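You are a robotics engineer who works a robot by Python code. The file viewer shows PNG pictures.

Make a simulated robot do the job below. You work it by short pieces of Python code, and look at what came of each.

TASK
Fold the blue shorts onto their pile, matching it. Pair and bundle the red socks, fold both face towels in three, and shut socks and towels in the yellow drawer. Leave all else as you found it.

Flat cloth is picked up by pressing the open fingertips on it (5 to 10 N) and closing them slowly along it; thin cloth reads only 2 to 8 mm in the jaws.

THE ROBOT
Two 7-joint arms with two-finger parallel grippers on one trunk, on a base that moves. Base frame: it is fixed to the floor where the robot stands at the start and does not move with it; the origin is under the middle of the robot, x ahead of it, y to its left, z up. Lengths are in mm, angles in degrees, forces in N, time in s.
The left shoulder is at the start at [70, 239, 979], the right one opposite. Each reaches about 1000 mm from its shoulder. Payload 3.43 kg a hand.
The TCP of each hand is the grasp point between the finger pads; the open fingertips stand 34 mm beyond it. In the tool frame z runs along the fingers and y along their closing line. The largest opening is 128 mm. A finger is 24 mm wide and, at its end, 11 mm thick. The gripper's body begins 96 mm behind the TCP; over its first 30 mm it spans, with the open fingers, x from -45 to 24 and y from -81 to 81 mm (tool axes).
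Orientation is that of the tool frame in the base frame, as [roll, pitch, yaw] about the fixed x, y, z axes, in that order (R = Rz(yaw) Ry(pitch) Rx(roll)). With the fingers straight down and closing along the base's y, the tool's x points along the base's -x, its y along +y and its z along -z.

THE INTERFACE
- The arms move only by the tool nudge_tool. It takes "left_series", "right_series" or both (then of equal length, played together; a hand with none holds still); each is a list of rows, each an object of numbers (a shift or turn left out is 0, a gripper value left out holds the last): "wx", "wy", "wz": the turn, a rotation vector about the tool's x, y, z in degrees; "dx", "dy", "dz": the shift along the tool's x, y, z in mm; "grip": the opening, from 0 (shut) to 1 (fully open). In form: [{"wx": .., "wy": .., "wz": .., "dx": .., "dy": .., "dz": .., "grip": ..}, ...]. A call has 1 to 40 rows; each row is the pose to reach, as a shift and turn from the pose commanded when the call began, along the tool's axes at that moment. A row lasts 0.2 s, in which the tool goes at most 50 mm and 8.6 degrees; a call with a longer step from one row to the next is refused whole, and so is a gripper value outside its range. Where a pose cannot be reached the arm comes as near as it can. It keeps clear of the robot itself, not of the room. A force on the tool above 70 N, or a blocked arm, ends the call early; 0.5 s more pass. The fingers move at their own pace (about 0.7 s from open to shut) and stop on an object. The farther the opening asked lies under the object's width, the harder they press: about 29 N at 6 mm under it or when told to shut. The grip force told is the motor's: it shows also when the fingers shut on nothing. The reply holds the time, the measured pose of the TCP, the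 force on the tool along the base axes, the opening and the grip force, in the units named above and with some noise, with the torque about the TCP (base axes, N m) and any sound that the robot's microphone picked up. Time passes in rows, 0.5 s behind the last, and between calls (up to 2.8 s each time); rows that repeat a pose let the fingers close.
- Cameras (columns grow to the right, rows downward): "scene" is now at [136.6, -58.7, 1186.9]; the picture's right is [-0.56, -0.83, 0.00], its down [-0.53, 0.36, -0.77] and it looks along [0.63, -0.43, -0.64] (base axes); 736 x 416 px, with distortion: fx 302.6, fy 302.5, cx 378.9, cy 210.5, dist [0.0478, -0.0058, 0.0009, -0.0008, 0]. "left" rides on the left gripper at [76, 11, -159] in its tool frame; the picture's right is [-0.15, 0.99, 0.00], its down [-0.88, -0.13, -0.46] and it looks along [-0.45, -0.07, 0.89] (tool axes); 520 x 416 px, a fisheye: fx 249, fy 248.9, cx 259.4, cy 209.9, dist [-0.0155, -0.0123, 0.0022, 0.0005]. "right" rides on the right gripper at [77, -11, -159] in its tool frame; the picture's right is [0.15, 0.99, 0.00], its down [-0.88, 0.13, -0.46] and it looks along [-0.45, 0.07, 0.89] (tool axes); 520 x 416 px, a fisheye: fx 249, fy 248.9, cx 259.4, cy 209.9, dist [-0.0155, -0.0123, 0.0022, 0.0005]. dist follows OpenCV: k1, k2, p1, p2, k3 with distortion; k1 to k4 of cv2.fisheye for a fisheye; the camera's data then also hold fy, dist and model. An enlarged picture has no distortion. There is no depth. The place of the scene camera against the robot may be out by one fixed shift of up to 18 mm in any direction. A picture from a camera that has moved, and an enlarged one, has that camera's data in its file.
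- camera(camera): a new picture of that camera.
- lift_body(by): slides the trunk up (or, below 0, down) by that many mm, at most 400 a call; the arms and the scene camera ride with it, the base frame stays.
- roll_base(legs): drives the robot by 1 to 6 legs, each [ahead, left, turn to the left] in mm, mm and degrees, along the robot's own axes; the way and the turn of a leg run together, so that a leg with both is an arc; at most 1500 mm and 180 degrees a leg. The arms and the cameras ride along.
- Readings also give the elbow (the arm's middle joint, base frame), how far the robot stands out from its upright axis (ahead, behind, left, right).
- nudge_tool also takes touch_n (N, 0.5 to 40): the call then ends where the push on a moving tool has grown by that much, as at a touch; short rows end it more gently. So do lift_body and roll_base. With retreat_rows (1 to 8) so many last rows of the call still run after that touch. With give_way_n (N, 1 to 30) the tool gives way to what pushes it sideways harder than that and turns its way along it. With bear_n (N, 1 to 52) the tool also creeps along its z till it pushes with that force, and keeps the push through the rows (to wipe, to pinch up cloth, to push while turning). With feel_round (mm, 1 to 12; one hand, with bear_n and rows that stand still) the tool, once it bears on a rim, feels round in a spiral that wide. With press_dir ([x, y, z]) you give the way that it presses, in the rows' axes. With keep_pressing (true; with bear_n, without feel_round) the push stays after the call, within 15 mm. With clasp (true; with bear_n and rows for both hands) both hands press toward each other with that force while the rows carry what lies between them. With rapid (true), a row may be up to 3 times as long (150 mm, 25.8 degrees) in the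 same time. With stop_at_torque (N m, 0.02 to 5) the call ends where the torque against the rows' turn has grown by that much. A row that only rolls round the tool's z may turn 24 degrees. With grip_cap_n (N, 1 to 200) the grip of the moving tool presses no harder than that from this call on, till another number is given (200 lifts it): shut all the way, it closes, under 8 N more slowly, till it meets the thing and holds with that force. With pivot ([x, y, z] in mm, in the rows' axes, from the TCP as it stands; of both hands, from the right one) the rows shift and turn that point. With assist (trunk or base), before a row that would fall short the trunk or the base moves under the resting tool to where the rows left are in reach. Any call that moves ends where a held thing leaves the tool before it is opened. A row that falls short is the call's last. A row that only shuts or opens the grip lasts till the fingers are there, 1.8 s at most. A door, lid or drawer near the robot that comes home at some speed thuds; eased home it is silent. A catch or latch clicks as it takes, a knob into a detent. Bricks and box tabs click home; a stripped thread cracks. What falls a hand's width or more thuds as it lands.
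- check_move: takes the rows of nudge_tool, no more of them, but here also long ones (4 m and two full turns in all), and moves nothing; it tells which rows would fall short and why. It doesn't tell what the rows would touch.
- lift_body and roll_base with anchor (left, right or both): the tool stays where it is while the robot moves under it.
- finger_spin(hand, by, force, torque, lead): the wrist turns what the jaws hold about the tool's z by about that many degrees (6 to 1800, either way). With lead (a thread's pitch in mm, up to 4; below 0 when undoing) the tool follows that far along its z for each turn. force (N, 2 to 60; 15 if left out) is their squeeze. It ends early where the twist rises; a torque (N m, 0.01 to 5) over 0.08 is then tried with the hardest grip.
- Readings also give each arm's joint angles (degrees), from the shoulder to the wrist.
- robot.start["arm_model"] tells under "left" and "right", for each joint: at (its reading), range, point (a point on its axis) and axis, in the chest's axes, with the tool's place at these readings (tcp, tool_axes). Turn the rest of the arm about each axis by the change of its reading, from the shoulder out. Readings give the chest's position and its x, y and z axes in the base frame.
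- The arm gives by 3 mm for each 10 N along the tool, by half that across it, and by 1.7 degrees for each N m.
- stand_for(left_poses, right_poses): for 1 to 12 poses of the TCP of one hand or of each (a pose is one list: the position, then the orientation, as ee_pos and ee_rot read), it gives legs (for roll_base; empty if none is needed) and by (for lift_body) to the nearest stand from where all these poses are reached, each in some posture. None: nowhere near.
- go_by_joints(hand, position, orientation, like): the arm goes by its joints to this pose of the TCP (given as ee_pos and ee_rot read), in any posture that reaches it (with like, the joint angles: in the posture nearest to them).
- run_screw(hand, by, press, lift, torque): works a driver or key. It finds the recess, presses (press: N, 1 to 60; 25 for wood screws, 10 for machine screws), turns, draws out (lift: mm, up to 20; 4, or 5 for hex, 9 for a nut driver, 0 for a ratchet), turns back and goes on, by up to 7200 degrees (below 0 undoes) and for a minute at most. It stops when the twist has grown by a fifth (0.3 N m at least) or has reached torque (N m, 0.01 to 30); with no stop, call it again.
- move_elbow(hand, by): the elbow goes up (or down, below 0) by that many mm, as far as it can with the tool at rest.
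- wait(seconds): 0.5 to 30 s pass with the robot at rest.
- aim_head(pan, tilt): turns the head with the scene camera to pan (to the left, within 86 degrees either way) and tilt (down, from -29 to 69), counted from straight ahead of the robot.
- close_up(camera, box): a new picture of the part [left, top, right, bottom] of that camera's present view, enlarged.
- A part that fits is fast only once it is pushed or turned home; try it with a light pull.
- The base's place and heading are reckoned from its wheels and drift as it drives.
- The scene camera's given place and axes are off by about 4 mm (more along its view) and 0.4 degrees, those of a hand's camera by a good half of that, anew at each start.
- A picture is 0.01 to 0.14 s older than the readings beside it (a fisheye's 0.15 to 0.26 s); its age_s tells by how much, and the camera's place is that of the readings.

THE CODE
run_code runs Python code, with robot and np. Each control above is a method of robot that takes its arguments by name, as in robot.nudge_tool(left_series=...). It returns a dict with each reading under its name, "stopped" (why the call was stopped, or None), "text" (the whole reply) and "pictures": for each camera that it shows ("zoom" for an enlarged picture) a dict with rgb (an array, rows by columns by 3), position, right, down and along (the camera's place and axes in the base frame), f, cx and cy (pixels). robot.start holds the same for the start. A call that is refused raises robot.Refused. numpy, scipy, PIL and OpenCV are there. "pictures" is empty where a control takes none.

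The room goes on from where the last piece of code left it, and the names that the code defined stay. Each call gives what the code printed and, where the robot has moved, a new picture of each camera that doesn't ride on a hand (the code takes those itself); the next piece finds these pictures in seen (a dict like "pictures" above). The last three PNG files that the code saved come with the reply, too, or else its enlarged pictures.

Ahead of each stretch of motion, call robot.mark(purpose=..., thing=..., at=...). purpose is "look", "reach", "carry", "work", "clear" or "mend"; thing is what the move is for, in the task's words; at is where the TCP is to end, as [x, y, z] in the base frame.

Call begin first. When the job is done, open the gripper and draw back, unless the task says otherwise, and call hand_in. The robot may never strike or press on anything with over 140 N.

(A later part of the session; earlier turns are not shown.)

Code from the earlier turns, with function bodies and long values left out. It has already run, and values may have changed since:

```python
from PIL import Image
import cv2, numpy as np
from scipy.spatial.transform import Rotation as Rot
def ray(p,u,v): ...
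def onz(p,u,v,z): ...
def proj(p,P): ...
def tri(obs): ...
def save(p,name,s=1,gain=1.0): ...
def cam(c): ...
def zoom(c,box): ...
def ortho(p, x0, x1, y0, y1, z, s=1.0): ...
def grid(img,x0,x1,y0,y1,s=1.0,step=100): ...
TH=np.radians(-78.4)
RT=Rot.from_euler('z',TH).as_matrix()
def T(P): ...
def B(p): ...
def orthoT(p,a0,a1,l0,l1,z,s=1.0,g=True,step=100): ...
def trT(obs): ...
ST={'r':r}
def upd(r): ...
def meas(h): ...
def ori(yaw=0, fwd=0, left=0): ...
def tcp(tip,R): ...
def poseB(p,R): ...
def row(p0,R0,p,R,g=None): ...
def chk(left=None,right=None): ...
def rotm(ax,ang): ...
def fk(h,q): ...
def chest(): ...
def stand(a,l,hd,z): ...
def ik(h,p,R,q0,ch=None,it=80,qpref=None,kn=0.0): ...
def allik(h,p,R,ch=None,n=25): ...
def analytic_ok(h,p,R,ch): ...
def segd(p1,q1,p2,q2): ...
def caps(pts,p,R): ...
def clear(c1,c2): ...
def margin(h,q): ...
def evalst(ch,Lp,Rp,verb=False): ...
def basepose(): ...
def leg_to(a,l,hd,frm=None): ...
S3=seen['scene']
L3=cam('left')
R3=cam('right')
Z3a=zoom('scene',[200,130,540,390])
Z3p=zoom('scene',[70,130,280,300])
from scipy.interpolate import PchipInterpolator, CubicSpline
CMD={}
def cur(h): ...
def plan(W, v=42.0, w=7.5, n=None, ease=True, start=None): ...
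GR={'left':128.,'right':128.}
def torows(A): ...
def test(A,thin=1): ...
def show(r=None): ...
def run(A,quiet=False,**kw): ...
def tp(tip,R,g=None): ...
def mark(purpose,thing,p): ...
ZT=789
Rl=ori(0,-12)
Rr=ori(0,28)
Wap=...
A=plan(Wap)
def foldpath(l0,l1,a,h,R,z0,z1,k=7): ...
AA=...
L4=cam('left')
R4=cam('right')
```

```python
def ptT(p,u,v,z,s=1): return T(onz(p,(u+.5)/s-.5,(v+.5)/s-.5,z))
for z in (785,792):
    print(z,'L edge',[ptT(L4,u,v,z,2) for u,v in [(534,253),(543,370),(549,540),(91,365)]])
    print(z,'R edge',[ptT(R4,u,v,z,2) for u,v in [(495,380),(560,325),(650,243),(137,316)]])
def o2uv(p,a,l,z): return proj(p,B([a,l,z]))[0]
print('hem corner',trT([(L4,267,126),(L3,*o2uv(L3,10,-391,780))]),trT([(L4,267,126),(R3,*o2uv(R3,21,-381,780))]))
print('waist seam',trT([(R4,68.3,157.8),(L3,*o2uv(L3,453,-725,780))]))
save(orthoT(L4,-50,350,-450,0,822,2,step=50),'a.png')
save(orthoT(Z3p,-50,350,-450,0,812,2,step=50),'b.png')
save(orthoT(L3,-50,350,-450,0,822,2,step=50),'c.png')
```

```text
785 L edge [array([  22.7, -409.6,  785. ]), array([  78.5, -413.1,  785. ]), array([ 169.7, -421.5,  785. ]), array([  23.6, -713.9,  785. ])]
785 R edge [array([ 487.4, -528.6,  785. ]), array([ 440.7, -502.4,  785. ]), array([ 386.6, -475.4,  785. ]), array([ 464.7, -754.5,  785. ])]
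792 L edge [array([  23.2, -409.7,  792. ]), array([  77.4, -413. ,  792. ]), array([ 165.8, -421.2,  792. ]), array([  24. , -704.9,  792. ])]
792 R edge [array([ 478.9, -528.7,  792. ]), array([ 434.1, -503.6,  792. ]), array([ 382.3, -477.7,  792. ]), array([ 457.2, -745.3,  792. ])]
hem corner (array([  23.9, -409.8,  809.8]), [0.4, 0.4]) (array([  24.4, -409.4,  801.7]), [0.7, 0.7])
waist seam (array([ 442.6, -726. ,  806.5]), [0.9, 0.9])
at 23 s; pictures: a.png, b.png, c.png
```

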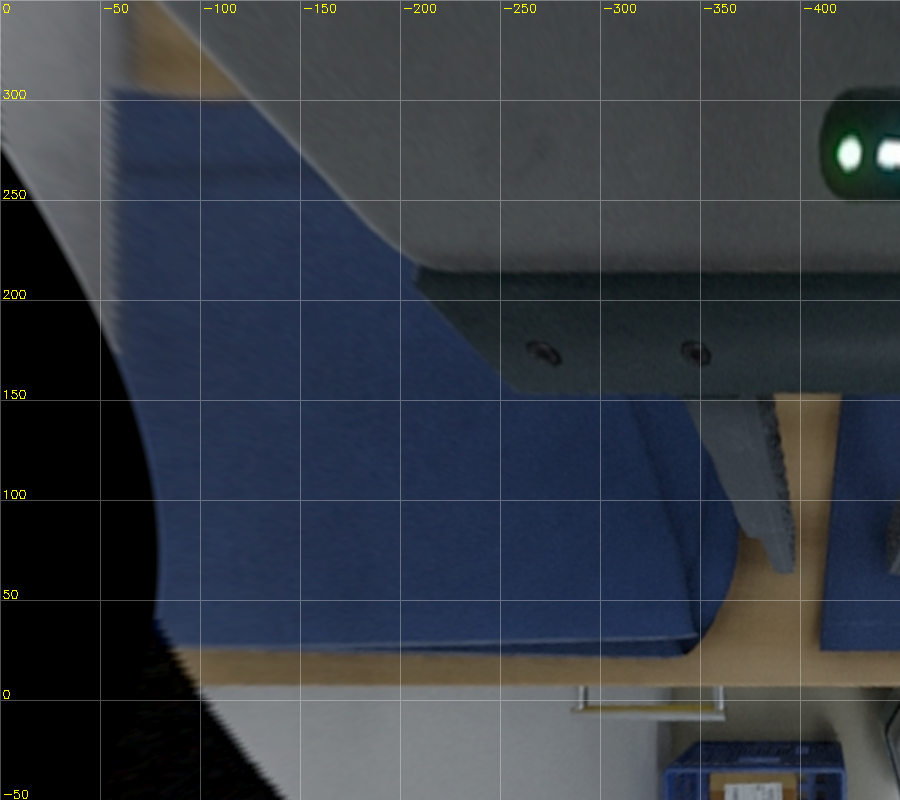

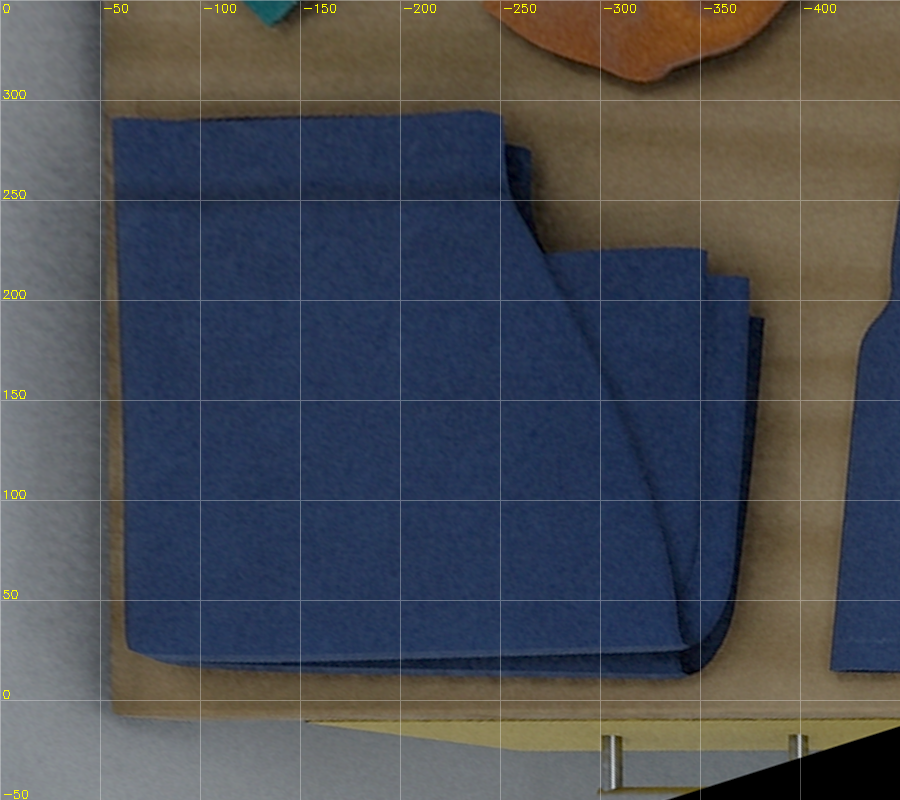

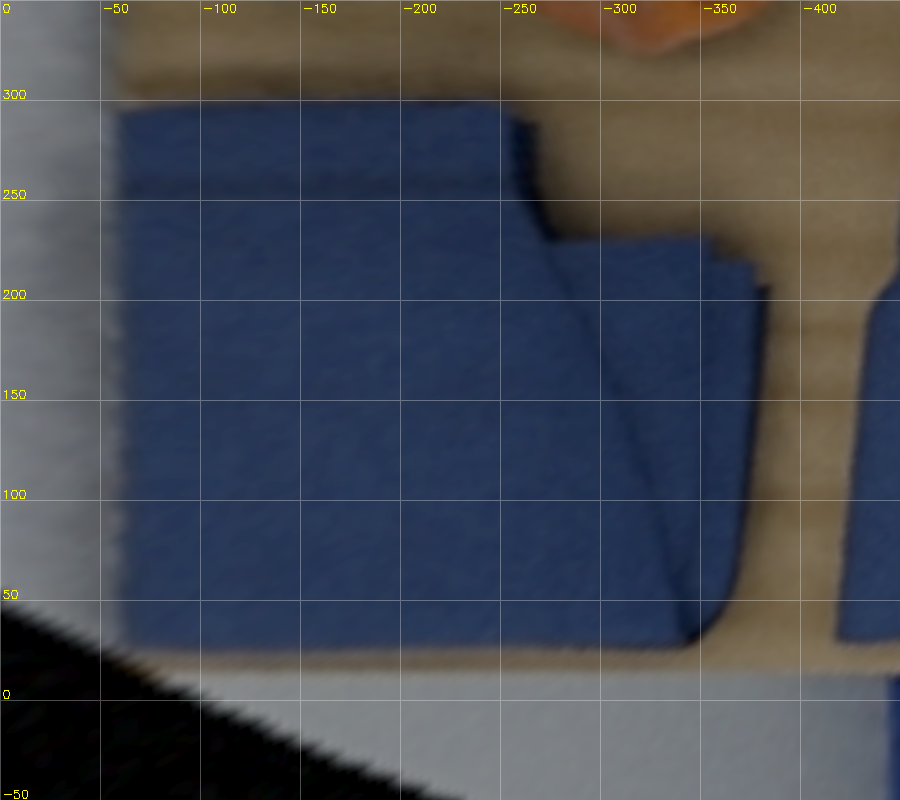

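```python
def pinch(hs,w0,follow=None,bear=7,still=4,step=6.,**kw):
    # follow: {hand: table-frame unit vector along which the TCP goes so that one finger stays put}
    ws=[w0]*still+list(np.arange(w0-step,13,-step))+[0,0,0]
    A={}
    for h in hs:
        p,R=cur(h); f=np.array((follow or {}).get(h,[0,0,0]),float)
        A[h]=[(p+f*(w0-max(w,6))/2,R,None if w==w0 else float(w)) for w in ws]
    return run(A,bear_n=bear,**kw)
mark('reach','blue shorts',[75,-434,838])
run(plan({'left':[tp([75,-434,809.5],Rl)],'right':[tp([440,-528,813.5],Rr)]},n=2,ease=False))
mark('work','blue shorts',[75,-454,836])
r=pinch(['left','right'],46,{'left':[0,-1,0],'right':[0,-1,0]})
L5=cam('left');R5=cam('right')
save(zoom('left',[170,110,350,254]),'a.png',1.5,1.5);save(zoom('right',[170,110,350,254]),'b.png',1.5,1.5)
```

```text
t 24.1 stopped: None left joints allow a turn about the tool's z of: [220.0, -120.0] right joints allow a turn about the tool's z of: [270.0, -90.0]
  left tip [  74.1 -433.1  810.7] z [-21.  -0. -98.] y [ -0. 100.  -0.] F [-0.2  0.7  0.1] w 46.2 0.1 q [  70.   57. -101.  120.   75.  -80.   50.] elb [ -91. -204. 1193.]
  right tip [ 438.9 -527.3  814.7] z [ 47.   0. -88.] y [ -0. 100.  -0.] F [0.1 0.2 0.6] w 45.6 0.1 q [  81.  -14. -120.   56. -113.   63.  -80.] elb [ 251. -827. 1208.]
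t 26.7 stopped: None left joints allow a turn about the tool's z of: [230.0, -120.0] right joints allow a turn about the tool's z of: [270.0, -90.0]
  left tip [  72.3 -452.2  805. ] z [-20.  -0. -98.] y [ -0. 100.  -0.] F [1.4 2.6 6.5] w 7.6 10.9 q [  68.   55. -100.  121.   73.  -80.   53.] elb [ -82. -210. 1184.]
  right tip [ 443.7 -545.8  807.2] z [ 47.   0. -88.] y [ -0. 100.   0.] F [-1.4  3.2  6.8] w 6.5 6.4 q [  81.  -11. -120.   59. -115.   62.  -78.] elb [ 261. -844. 1208.]
at 27 s; pictures: scene, a.png, b.png
```

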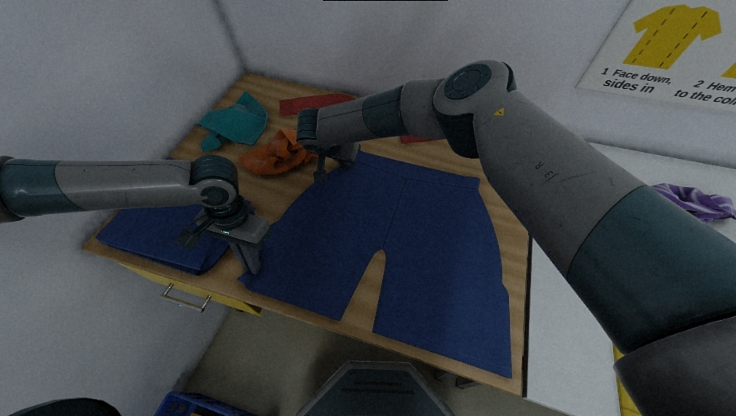

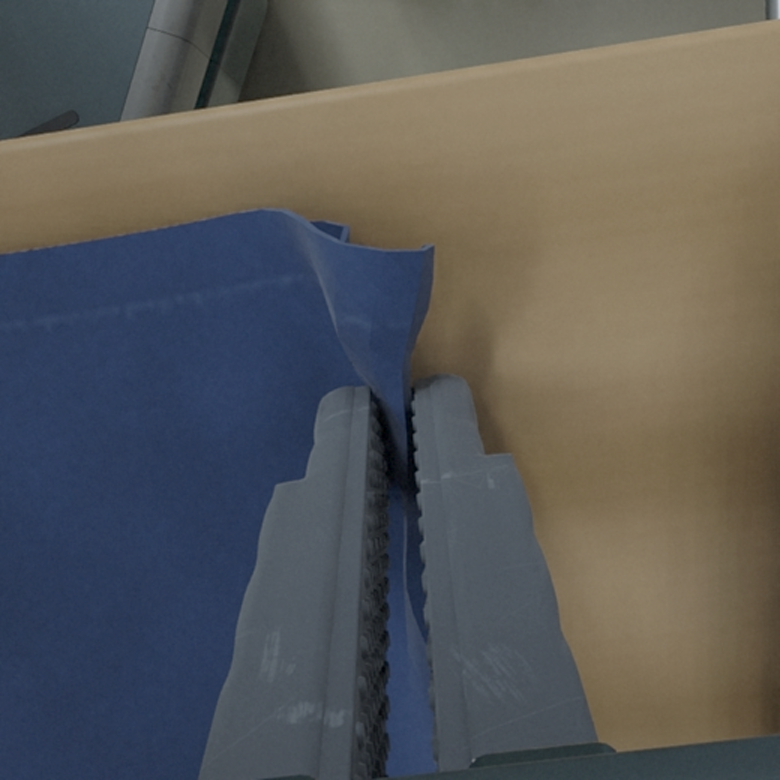

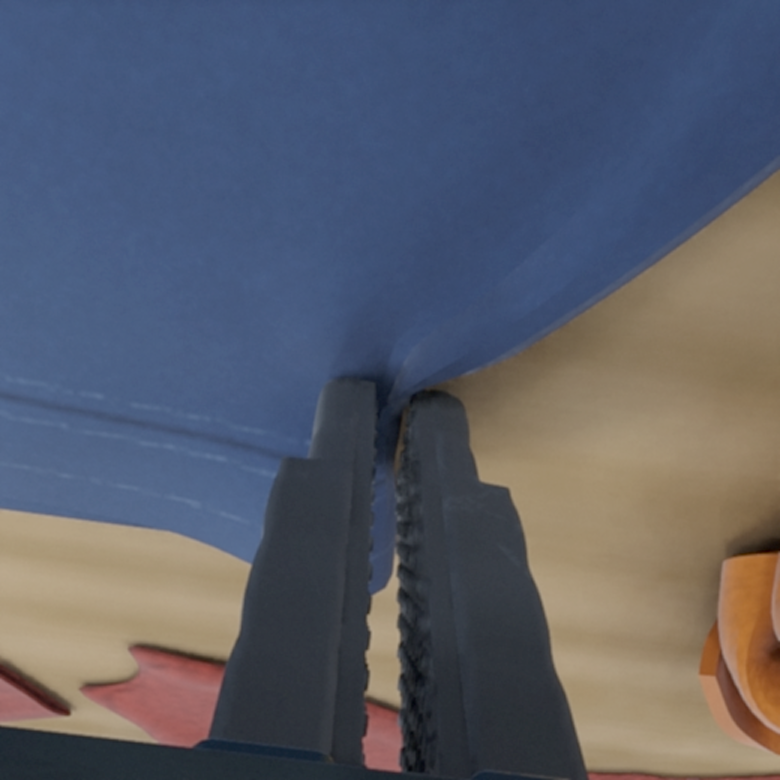

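```python
r=robot.camera(camera='right'); print({k:v for k,v in r.items() if k not in('pictures','text')})
save(zoom('left',[170,110,350,254]),'a.png',1.2,1.5);save(zoom('right',[170,110,350,254]),'b.png',1.2,1.5)
save(zoom('scene',[200,120,400,320]),'c.png',1.5,1.6)
```

```text
{'stopped': None, 'taken': ''}
at 27 s; pictures: a.png, b.png, c.png
```

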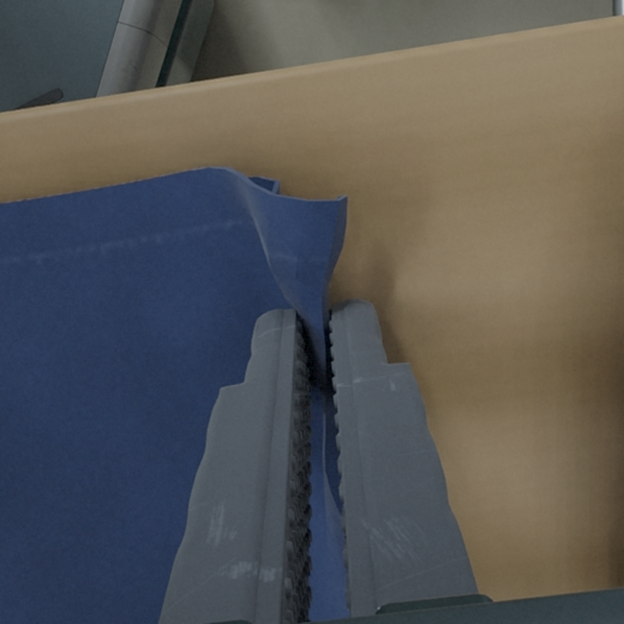

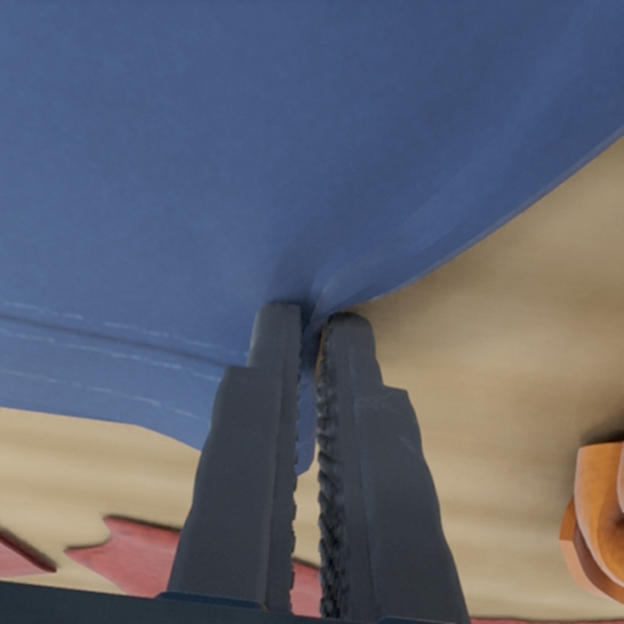

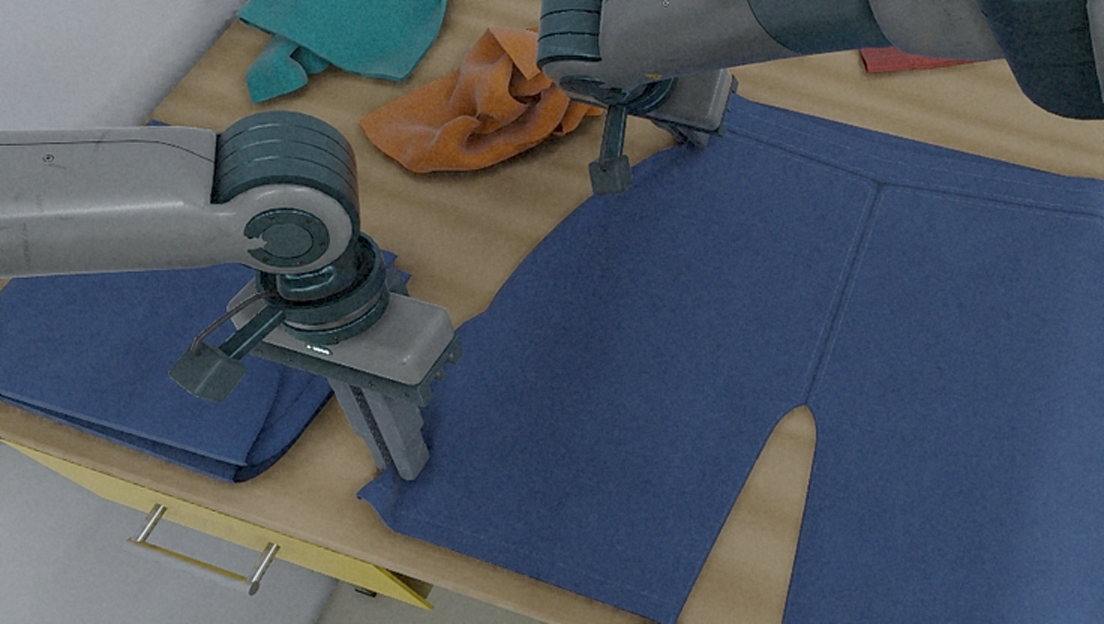

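```python
ZT=801
def arc(l0,l1,a,h,R,z0,z1,ts,g=None):
    return [tp([a,(l0+l1)/2+(l0-l1)/2*np.cos(t),z0+(z1-z0)*t/np.pi+h*np.sin(t)],R,g) for t in np.radians(ts)]
ts=[15,30,45,60,75,90,105]
W={'left':arc(-453,-990,73,232,Rl,806,815,ts,0),'right':arc(-546,-897,443,152,Rr,808,818,ts,0)}
A=plan(W,v=32); print(len(A['left']),test(A))
mark('work','blue shorts',[73,-990,850])
run(A)
save(cam('left'),'a.png',1.6,1.5);save(cam('right'),'b.png',1.6,1.5)
```

```text
17 every row is in reach
t 31.4 stopped: None left joints allow a turn about the tool's z of: [280.0, -70.0] right joints allow a turn about the tool's z of: [280.0, -110.0]
  left tip [  73.3 -792.1 1031.9] z [-22.   0. -98.] y [  0. 100.   0.] F [ 0.5  0.2 -0.8] w 5.5 5.9 q [ 89.   8. -88. 128. 102. -89. 104.] elb [ 176. -459. 1287.]
  right tip [ 443.3 -767.5  958.5] z [ 47.  -1. -88.] y [  0. 100.  -0.] F [-0.2  0.1  0.3] w 2.3 29.4 q [ 101.   20. -120.  107. -117.   70.  -69.] elb [  325. -1068.  1353.]
at 31 s; pictures: scene, a.png, b.png
```

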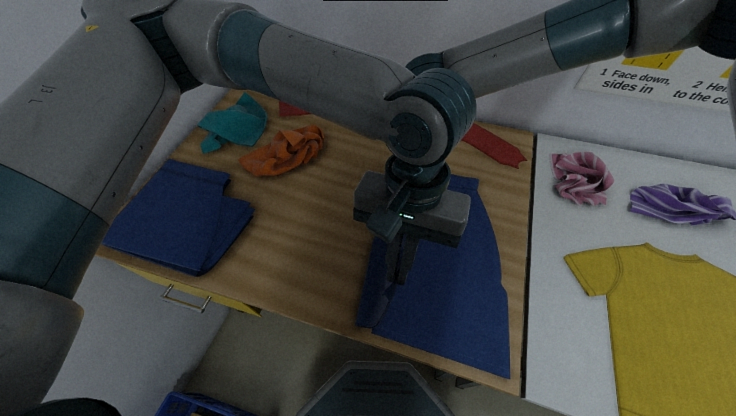

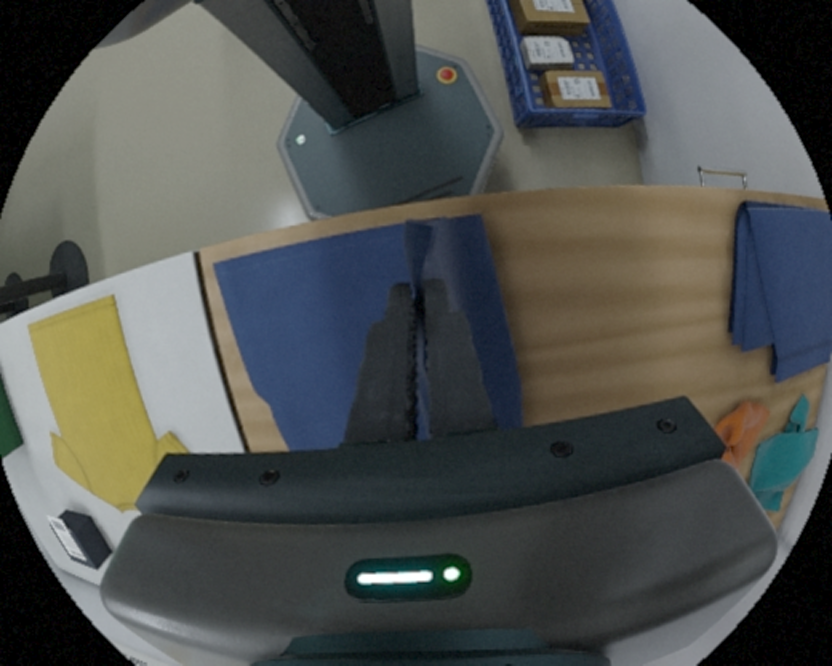

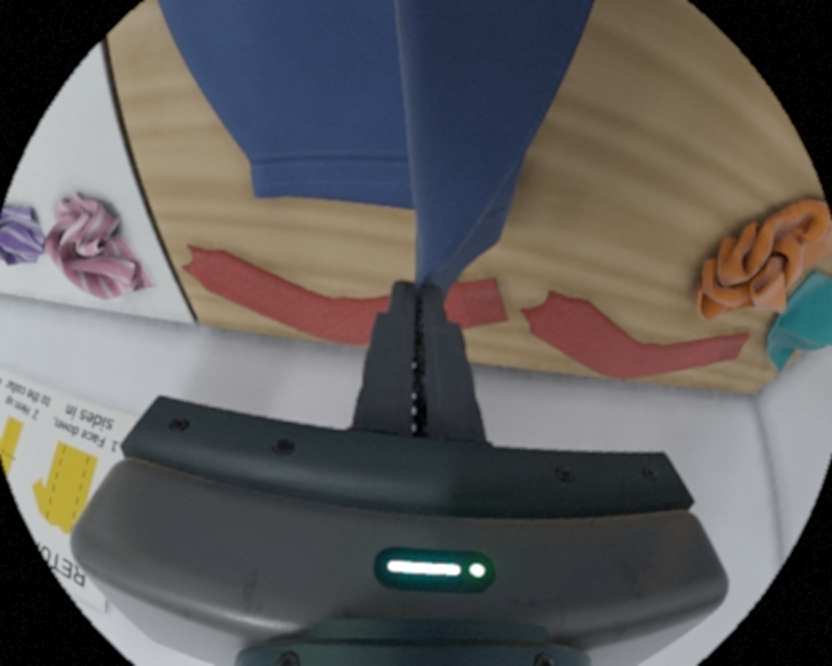

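```python
ts=[120,135,150,165]
W={'left':arc(-453,-990,73,232,Rl,806,815,ts,0),'right':arc(-546,-908,443,152,Rr,808,818,ts,0)}
A=plan(W,v=30); print(len(A['left']),test(A))
run(A)
L6=cam('left');R6=cam('right')
save(L6,'a.png',2,1.6);save(R6,'b.png',2,1.6)
```

```text
11 every row is in reach
t 34.2 stopped: None left joints allow a turn about the tool's z of: [270.0, -70.0] right joints allow a turn about the tool's z of: [300.0, -120.0]
  left tip [  71.  -982.2  870.7] z [-22.   0. -98.] y [  0. 100.   0.] F [ 0.2  0.4 -0.1] w 5.5 5.0 q [  75.  -18. -104.  101.   86.  -81.  104.] elb [ 183. -652. 1180.]
  right tip [ 442.6 -903.7  855. ] z [ 47.  -1. -88.] y [  0. 100.  -0.] F [0.3 0.4 0.5] w 2.3 29.1 q [  91.   36. -125.  113. -135.   66.  -69.] elb [  310. -1187.  1278.]
at 34 s; pictures: scene, a.png, b.png
```

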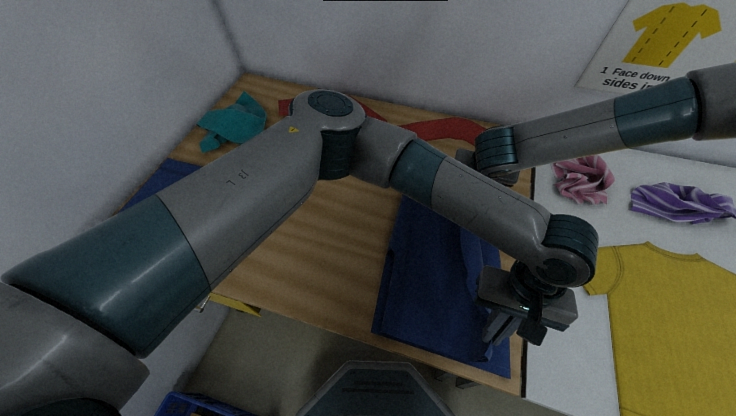

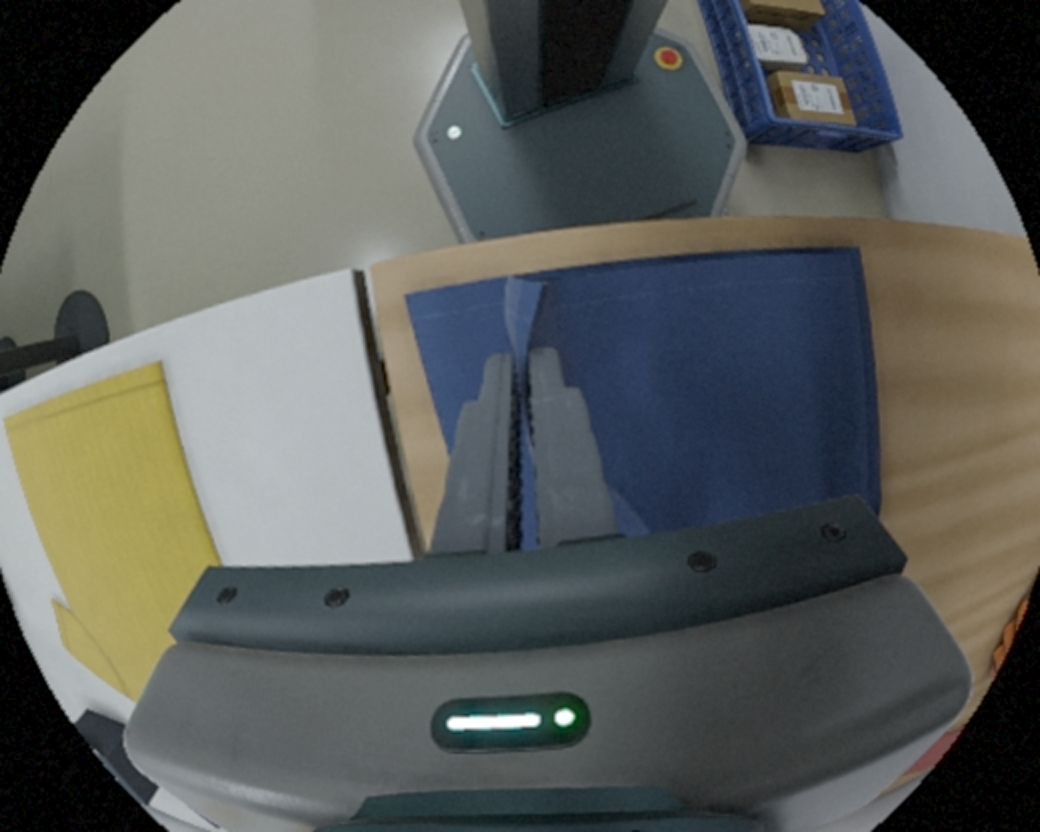

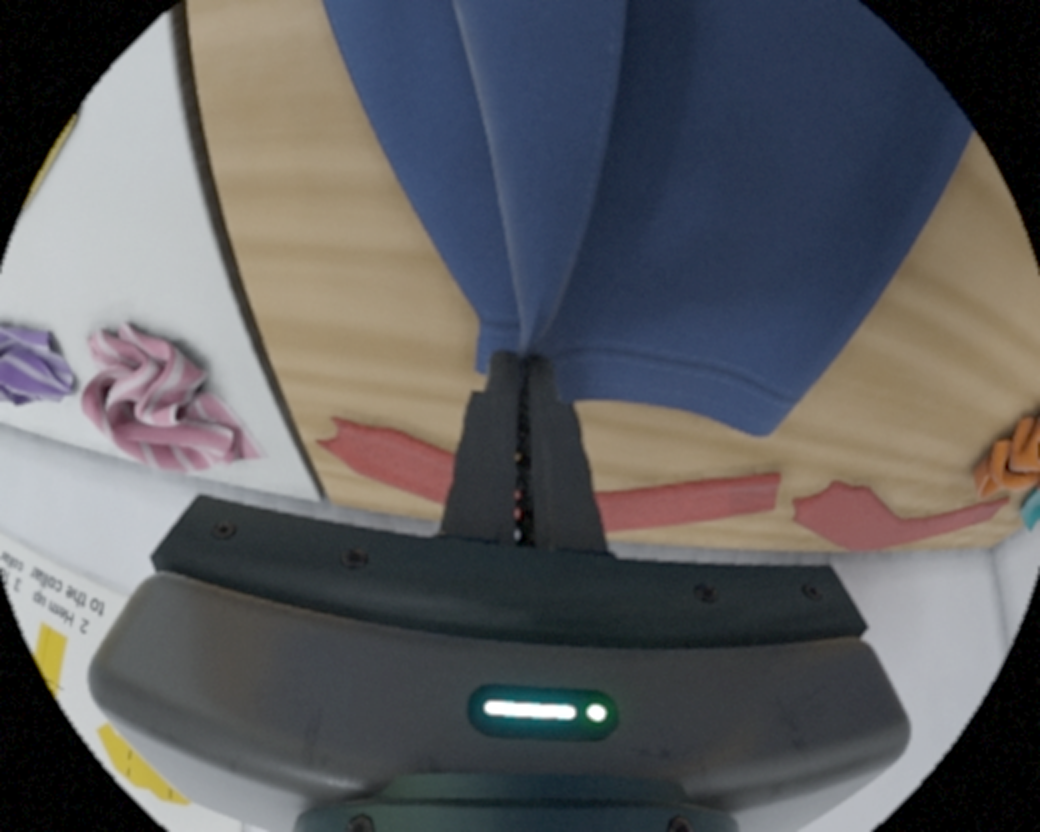

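```python
SC=np.array([-1,-5,21.])@RT.T   # scene camera correction, refined later
def fix(p):
    q=dict(p); q['position']=np.array(p['position'])+SC; return q
def sz(box): return fix(zoom('scene',box))
save(sz([360,170,560,390]),'a.png',1.6,1.9)
save(orthoT(R6,200,600,-1100,-650,808,1.8,step=50),'b.png')
save(orthoT(L6,-30,300,-1100,-650,808,1.8,step=50),'c.png')
```

```text
at 34 s; pictures: a.png, b.png, c.png
```

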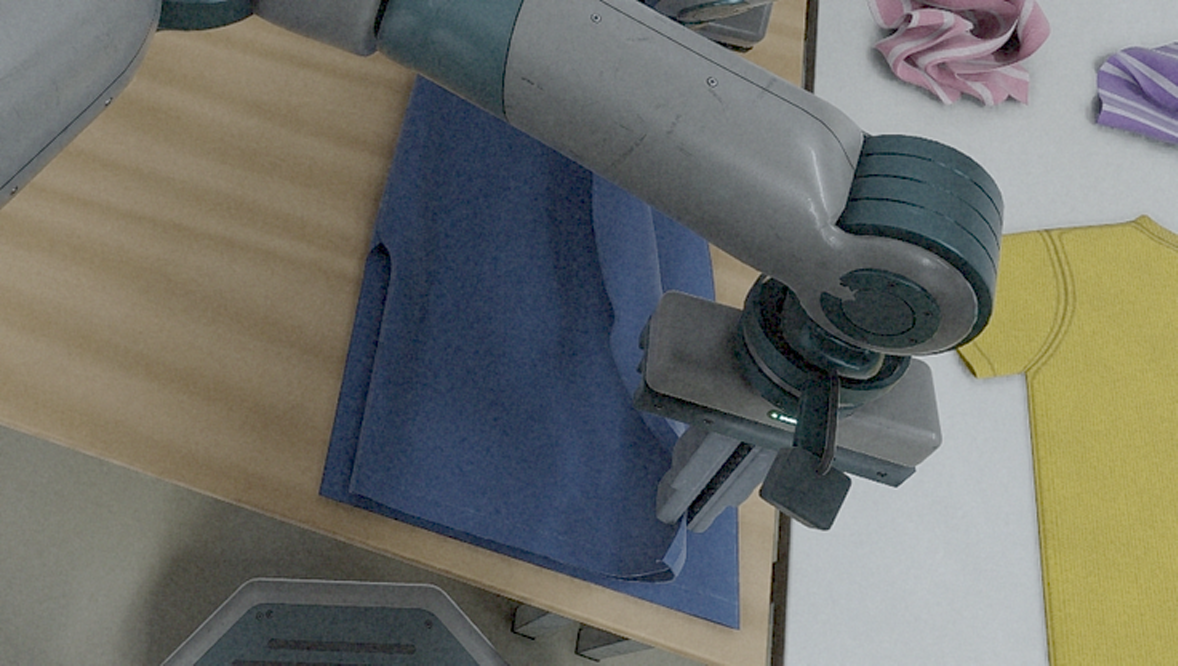

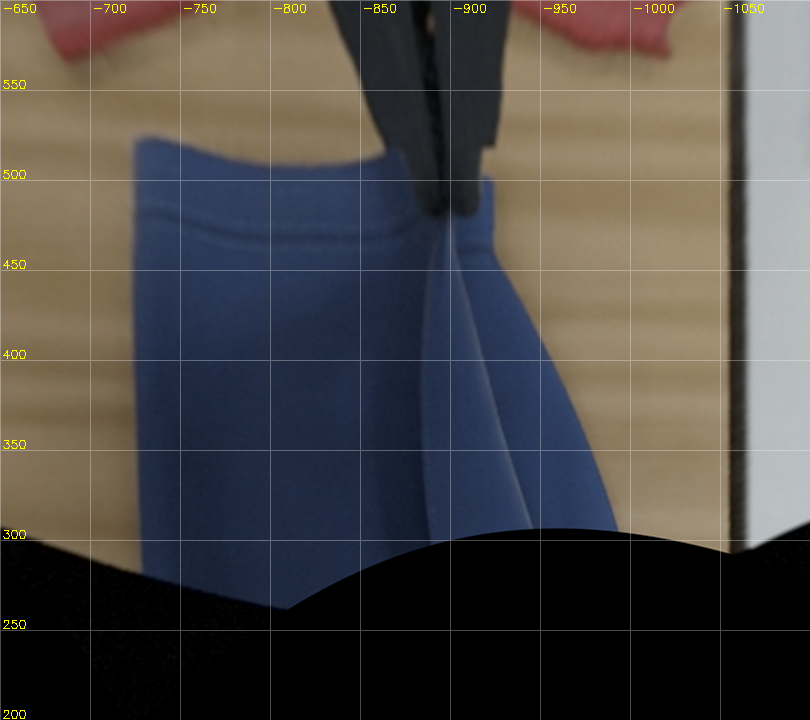

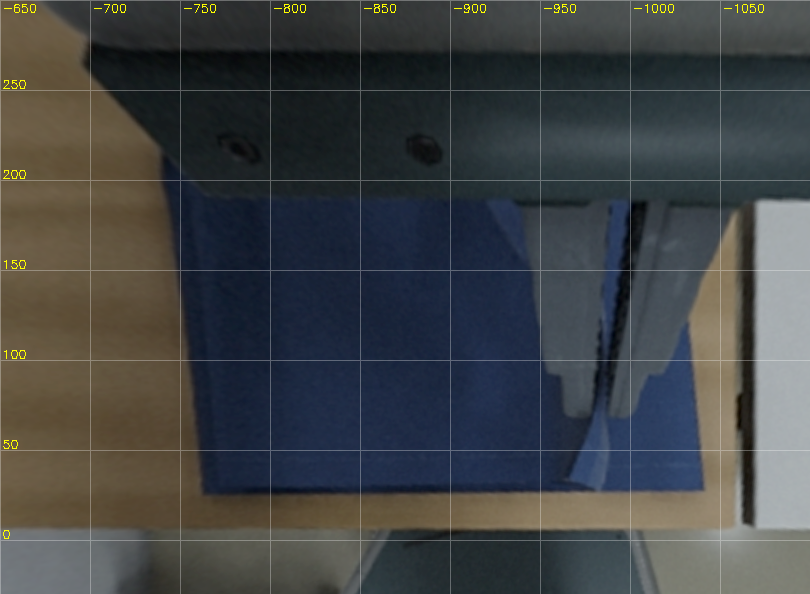

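```python
A=plan({'left':[tp([73,-992,840],Rl,0),tp([73,-995,818],Rl,0)],'right':[tp([443,-911,836],Rr,0),tp([443,-915,820],Rr,0)]},v=20)
Wc={'left':[tp([73,-996,820],Rl,22),tp([75,-1010,845],Rl,44),tp([90,-1000,930],Rl,50),tp([200,-700,1020],ori(0,0),60)],
    'right':[tp([443,-918,821],Rr,22),tp([443,-945,845],Rr,44),tp([430,-990,930],Rr,50),tp([300,-1120,1020],ori(0,0),60)]}
st={h:A[h][-1][:2] for h in A}
GRs=dict(GR)
A2={h:[(st[h][0],st[h][1],g) for g in (16,30)] for h in A}
GR.update(left=30,right=30)
A3=plan({h:[(x[0],x[1],max(x[2],30)) for x in Wc[h][1:]] for h in Wc},start=st); GR.update(GRs)
print(test({h:A[h]+A2[h]+A3[h] for h in A}))
run(A,quiet=True)
mark('clear','blue shorts',[200,-700,1054])
run({h:A2[h]+A3[h] for h in A})
save(orthoT(sz([330,130,570,400]),-30,600,-1100,-600,808,1.5,step=50),'a.png')
save(sz([330,130,570,400]),'b.png',1.4,1.9)
```

```text
every row is in reach
t 45.6 stopped: None left joints allow a turn about the tool's z of: [250.0, -80.0] right joints allow a turn about the tool's z of: [280.0, -60.0]
  left tip [ 200.1 -702.4 1016. ] z [  -1.   -0. -100.] y [  0. 100.  -0.] F [-0.5 -0.1 -0.1] w 60.3 0.0 q [ 90.  21. -91. 121.  90. -89.  85.] elb [ 133. -369. 1294.]
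  right tip [  299.5 -1121.3  1019.6] z [  -0.   -1. -100.] y [  0. 100.  -1.] F [-0.1 -0.4  0.3] w 60.1 0.1 q [ 117.   74. -122.  128.  -88.   82. -112.] elb [  139. -1414.  1343.]
at 46 s; pictures: scene, a.png, b.png
```

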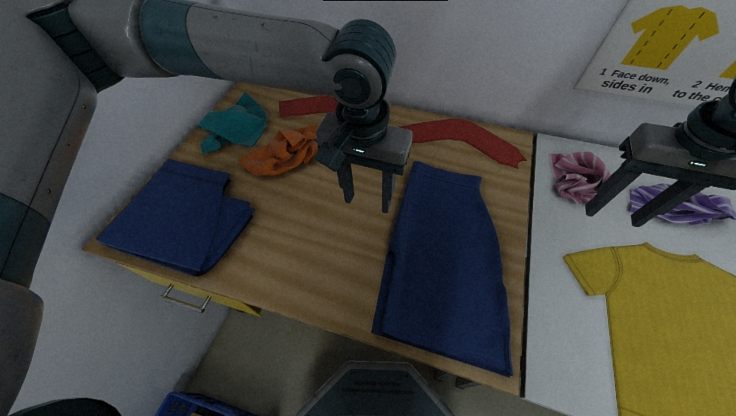

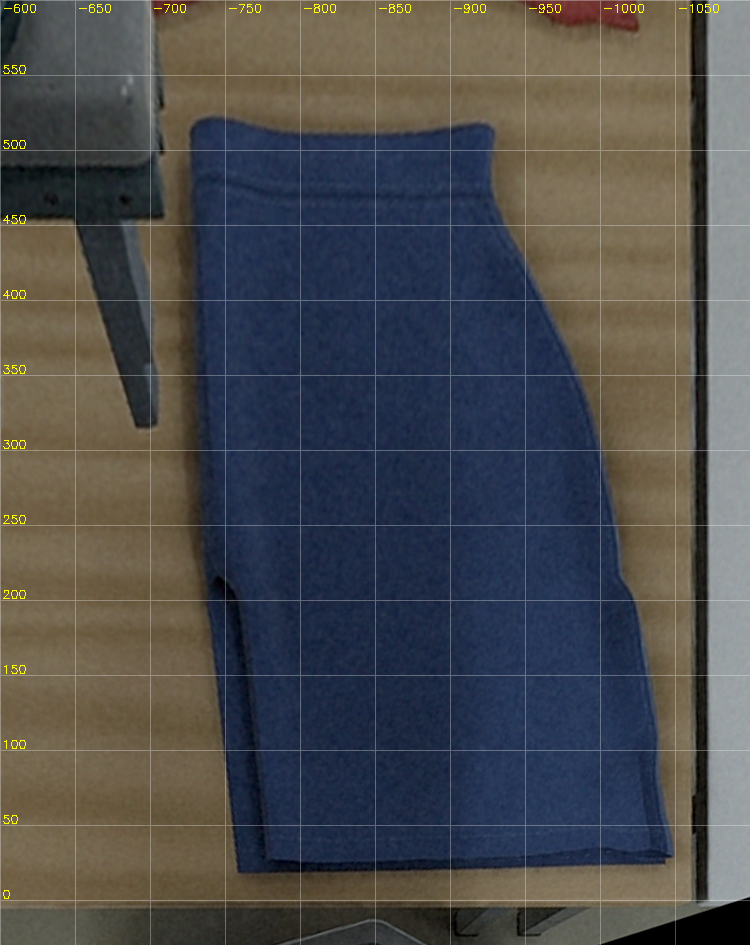

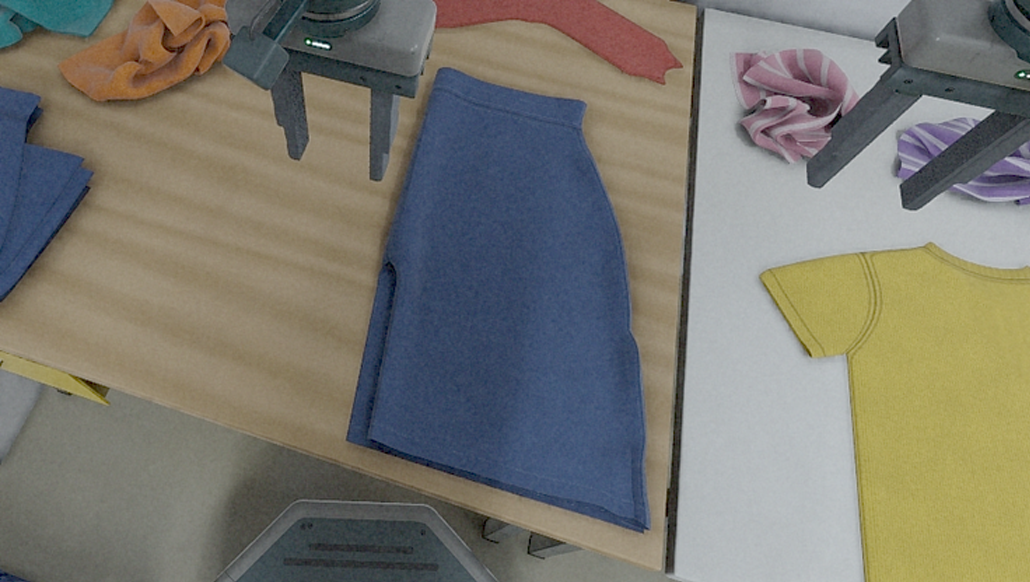

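```python
from PIL import ImageDraw
def overlay(p,pts,name,s=1.5,gain=1.6,col=(255,0,0)):
    a=(255*(p['rgb']/255.)**(1/gain)).astype(np.uint8); a=cv2.resize(a,None,fx=s,fy=s,interpolation=cv2.INTER_CUBIC)
    for uv in proj(p,B(np.array(pts,float))):
        if np.all(np.isfinite(uv)): cv2.circle(a,(int((uv[0]+.5)*s),int((uv[1]+.5)*s)),3,col,-1)
    Image.fromarray(a).save(name)
def tipcorners(h):
    p,R=meas(h); w=ST['r'][h+'_gripper_width']/2
    return [p+R@np.array([x,s*y,34]) for x in(-12,12) for s in(-1,1) for y in (w,w+11)]
za=sz([320,150,420,230]); overlay(za,tipcorners('left'),'a.png')
zb=sz([570,170,690,240]); overlay(zb,tipcorners('right'),'b.png')
S3f=fix(S3)
overlay(fix(Z3a),[[24,-409.6,804],[443,-726,805],[27,-1041,803],[26,-762,803]],'c.png')
print('wall',[ptT(L4,u,v,0,2) for u,v in [(676,10),(697,120),(707,188)]],[ptT(L6,u,v,0,2) for u,v in [(880,160),(890,200)]])
print('table left edge',[ptT(S3f,u,v,801) for u,v in [(81,247),(245,72),(190,132)]])
```

```text
wall [array([-597.6,    6. ,    0. ]), array([-297.2,  -12.8,    0. ]), array([-138.9,  -19.6,   -0. ])] [array([-253.2,   -4.2,    0. ]), array([-142.3,    6.1,    0. ])]
table left edge [array([  1.3, -22.7, 801. ]), array([758.3, -14.5, 801. ]), array([422.1, -18. , 801. ])]
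at 46 s; pictures: a.png, b.png, c.png
```

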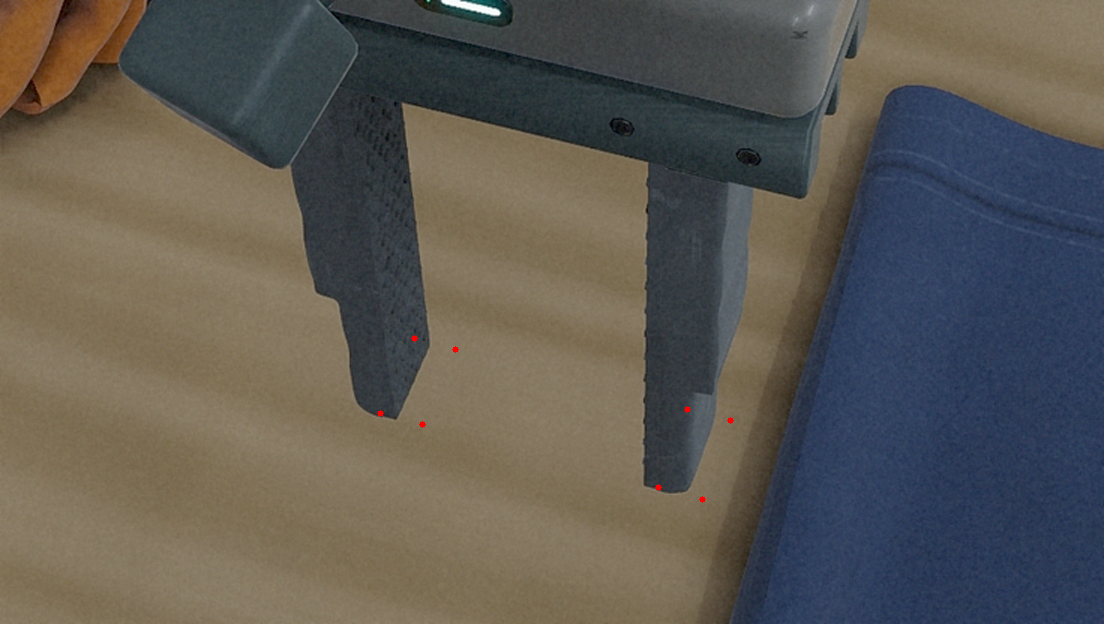

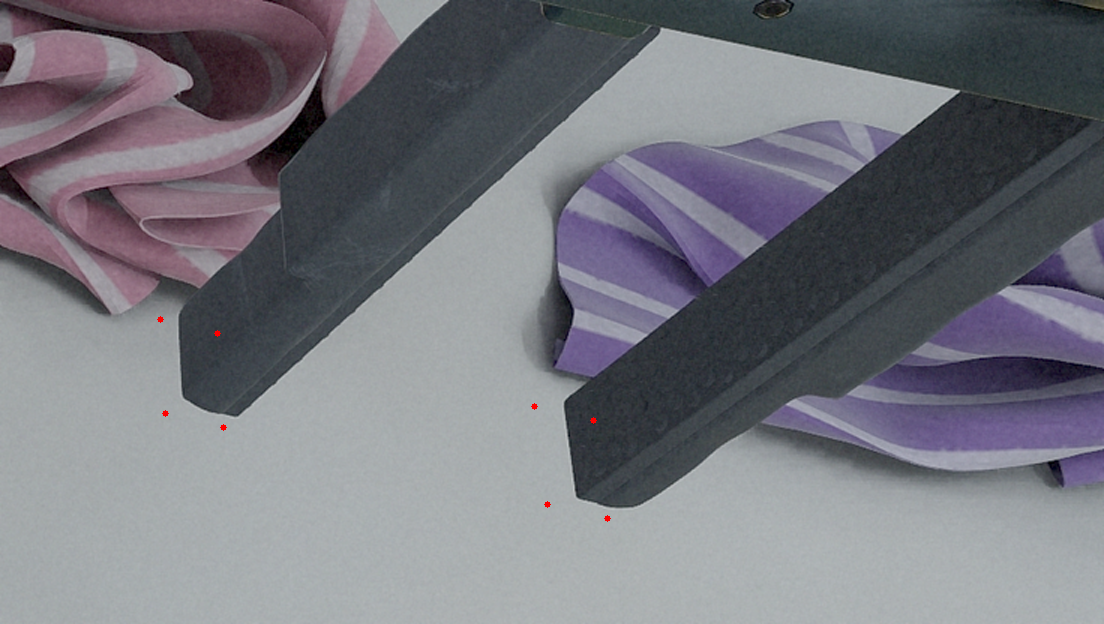

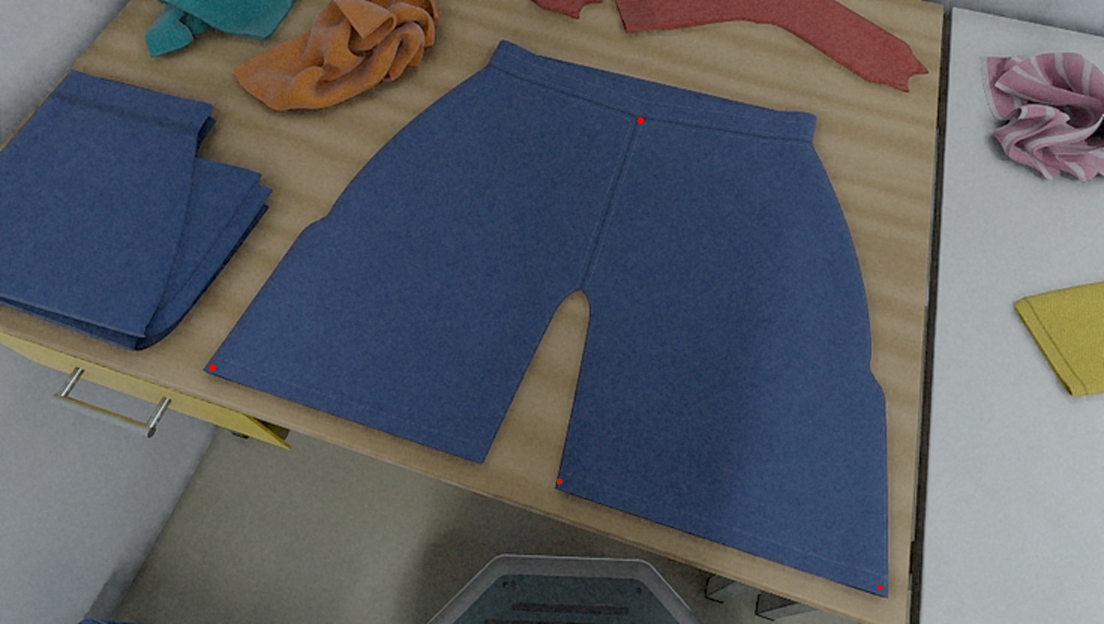

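```python
from scipy.optimize import least_squares
def unfix(p):
    q=dict(p); q['position']=np.array(p['position'])-SC; return q
zaR=unfix(za); zbR=unfix(zb)
def tc(h,x,y):
    p,R=meas(h); w=ST['r'][h+'_gripper_width']/2; return p+R@np.array([x,np.sign(y)*w,34])
obs=[(zaR,tc('left',12,1),(397,419)),(zaR,tc('left',12,-1),(644,486)),(zbR,tc('right',12,1),(236,416)),(zbR,tc('right',12,-1),(577,498)),(zbR,tc('right',-12,-1),(565,402)),
     (Z3a,[24,-409.6,804],(204,371)),(Z3a,[443,-726,805],(640,119)),(Z3a,[27,-1041,803],(887,597)),(Z3a,[26,-762,803],(555,488))]
def applyc(p,x,hd=None):
    hd=np.radians(basepose()[2] if hd is None else hd)+TH
    q=dict(p); q['position']=np.array(p['position'])+Rot.from_euler('z',hd).apply(x[:3])
    M=np.array([p['right'],p['down'],p['along']]).T@Rot.from_rotvec(x[3:6],degrees=True).as_matrix()
    q['right'],q['down'],q['along']=M.T; return q
def res(x):
    o=[]
    for p,P,uv in obs:
        q=applyc(p,x); d=ray(q,(uv[0]+.5)/1.5-.5,(uv[1]+.5)/1.5-.5); o+=list(np.cross(B(P)-q['position'],d))
    return np.r_[o,x[:3]/10,x[3:]/0.4]
sol=least_squares(res,np.zeros(6)); XC=sol.x; print(np.round(XC,2),res(XC)[:-6].reshape(-1,3))
def fix(p,hd=None): return applyc(p,XC,hd)
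S3f=fix(S3)
print('table left edge',[ptT(S3f,u,v,801) for u,v in [(81,247),(245,72),(190,132)]])
Zp4=sz([70,130,280,300]); save(orthoT(Zp4,-50,350,-450,20,824,2,step=50),'a.png')
Zs=sz([330,130,570,400]); save(orthoT(Zs,-30,600,-1100,-600,806,1.5,step=50),'b.png')
L7=cam('left'); save(orthoT(L7,-30,600,-1100,0,806,0.9,step=50),'c.png')
```

```text
[ -0.4 -11.5   9.2   0.4  -0.3   0.1] [[ 0.  -1.3  0.7]
 [ 0.2  0.4 -0.2]
 [ 0.2 -1.6  1.4]
 [ 0.5 -0.6  0.3]
 [ 0.9 -0.3 -0.2]
 [-0.2 -0.2 -0.1]
 [-1.6  0.8 -1.1]
 [-0.3  2.5 -0.5]
 [ 0.9 -0.   0.1]]
table left edge [array([  7.3, -28.6, 801. ]), array([764.4, -14.9, 801. ]), array([427. , -20.8, 801. ])]
at 46 s; pictures: a.png, b.png, c.png
```

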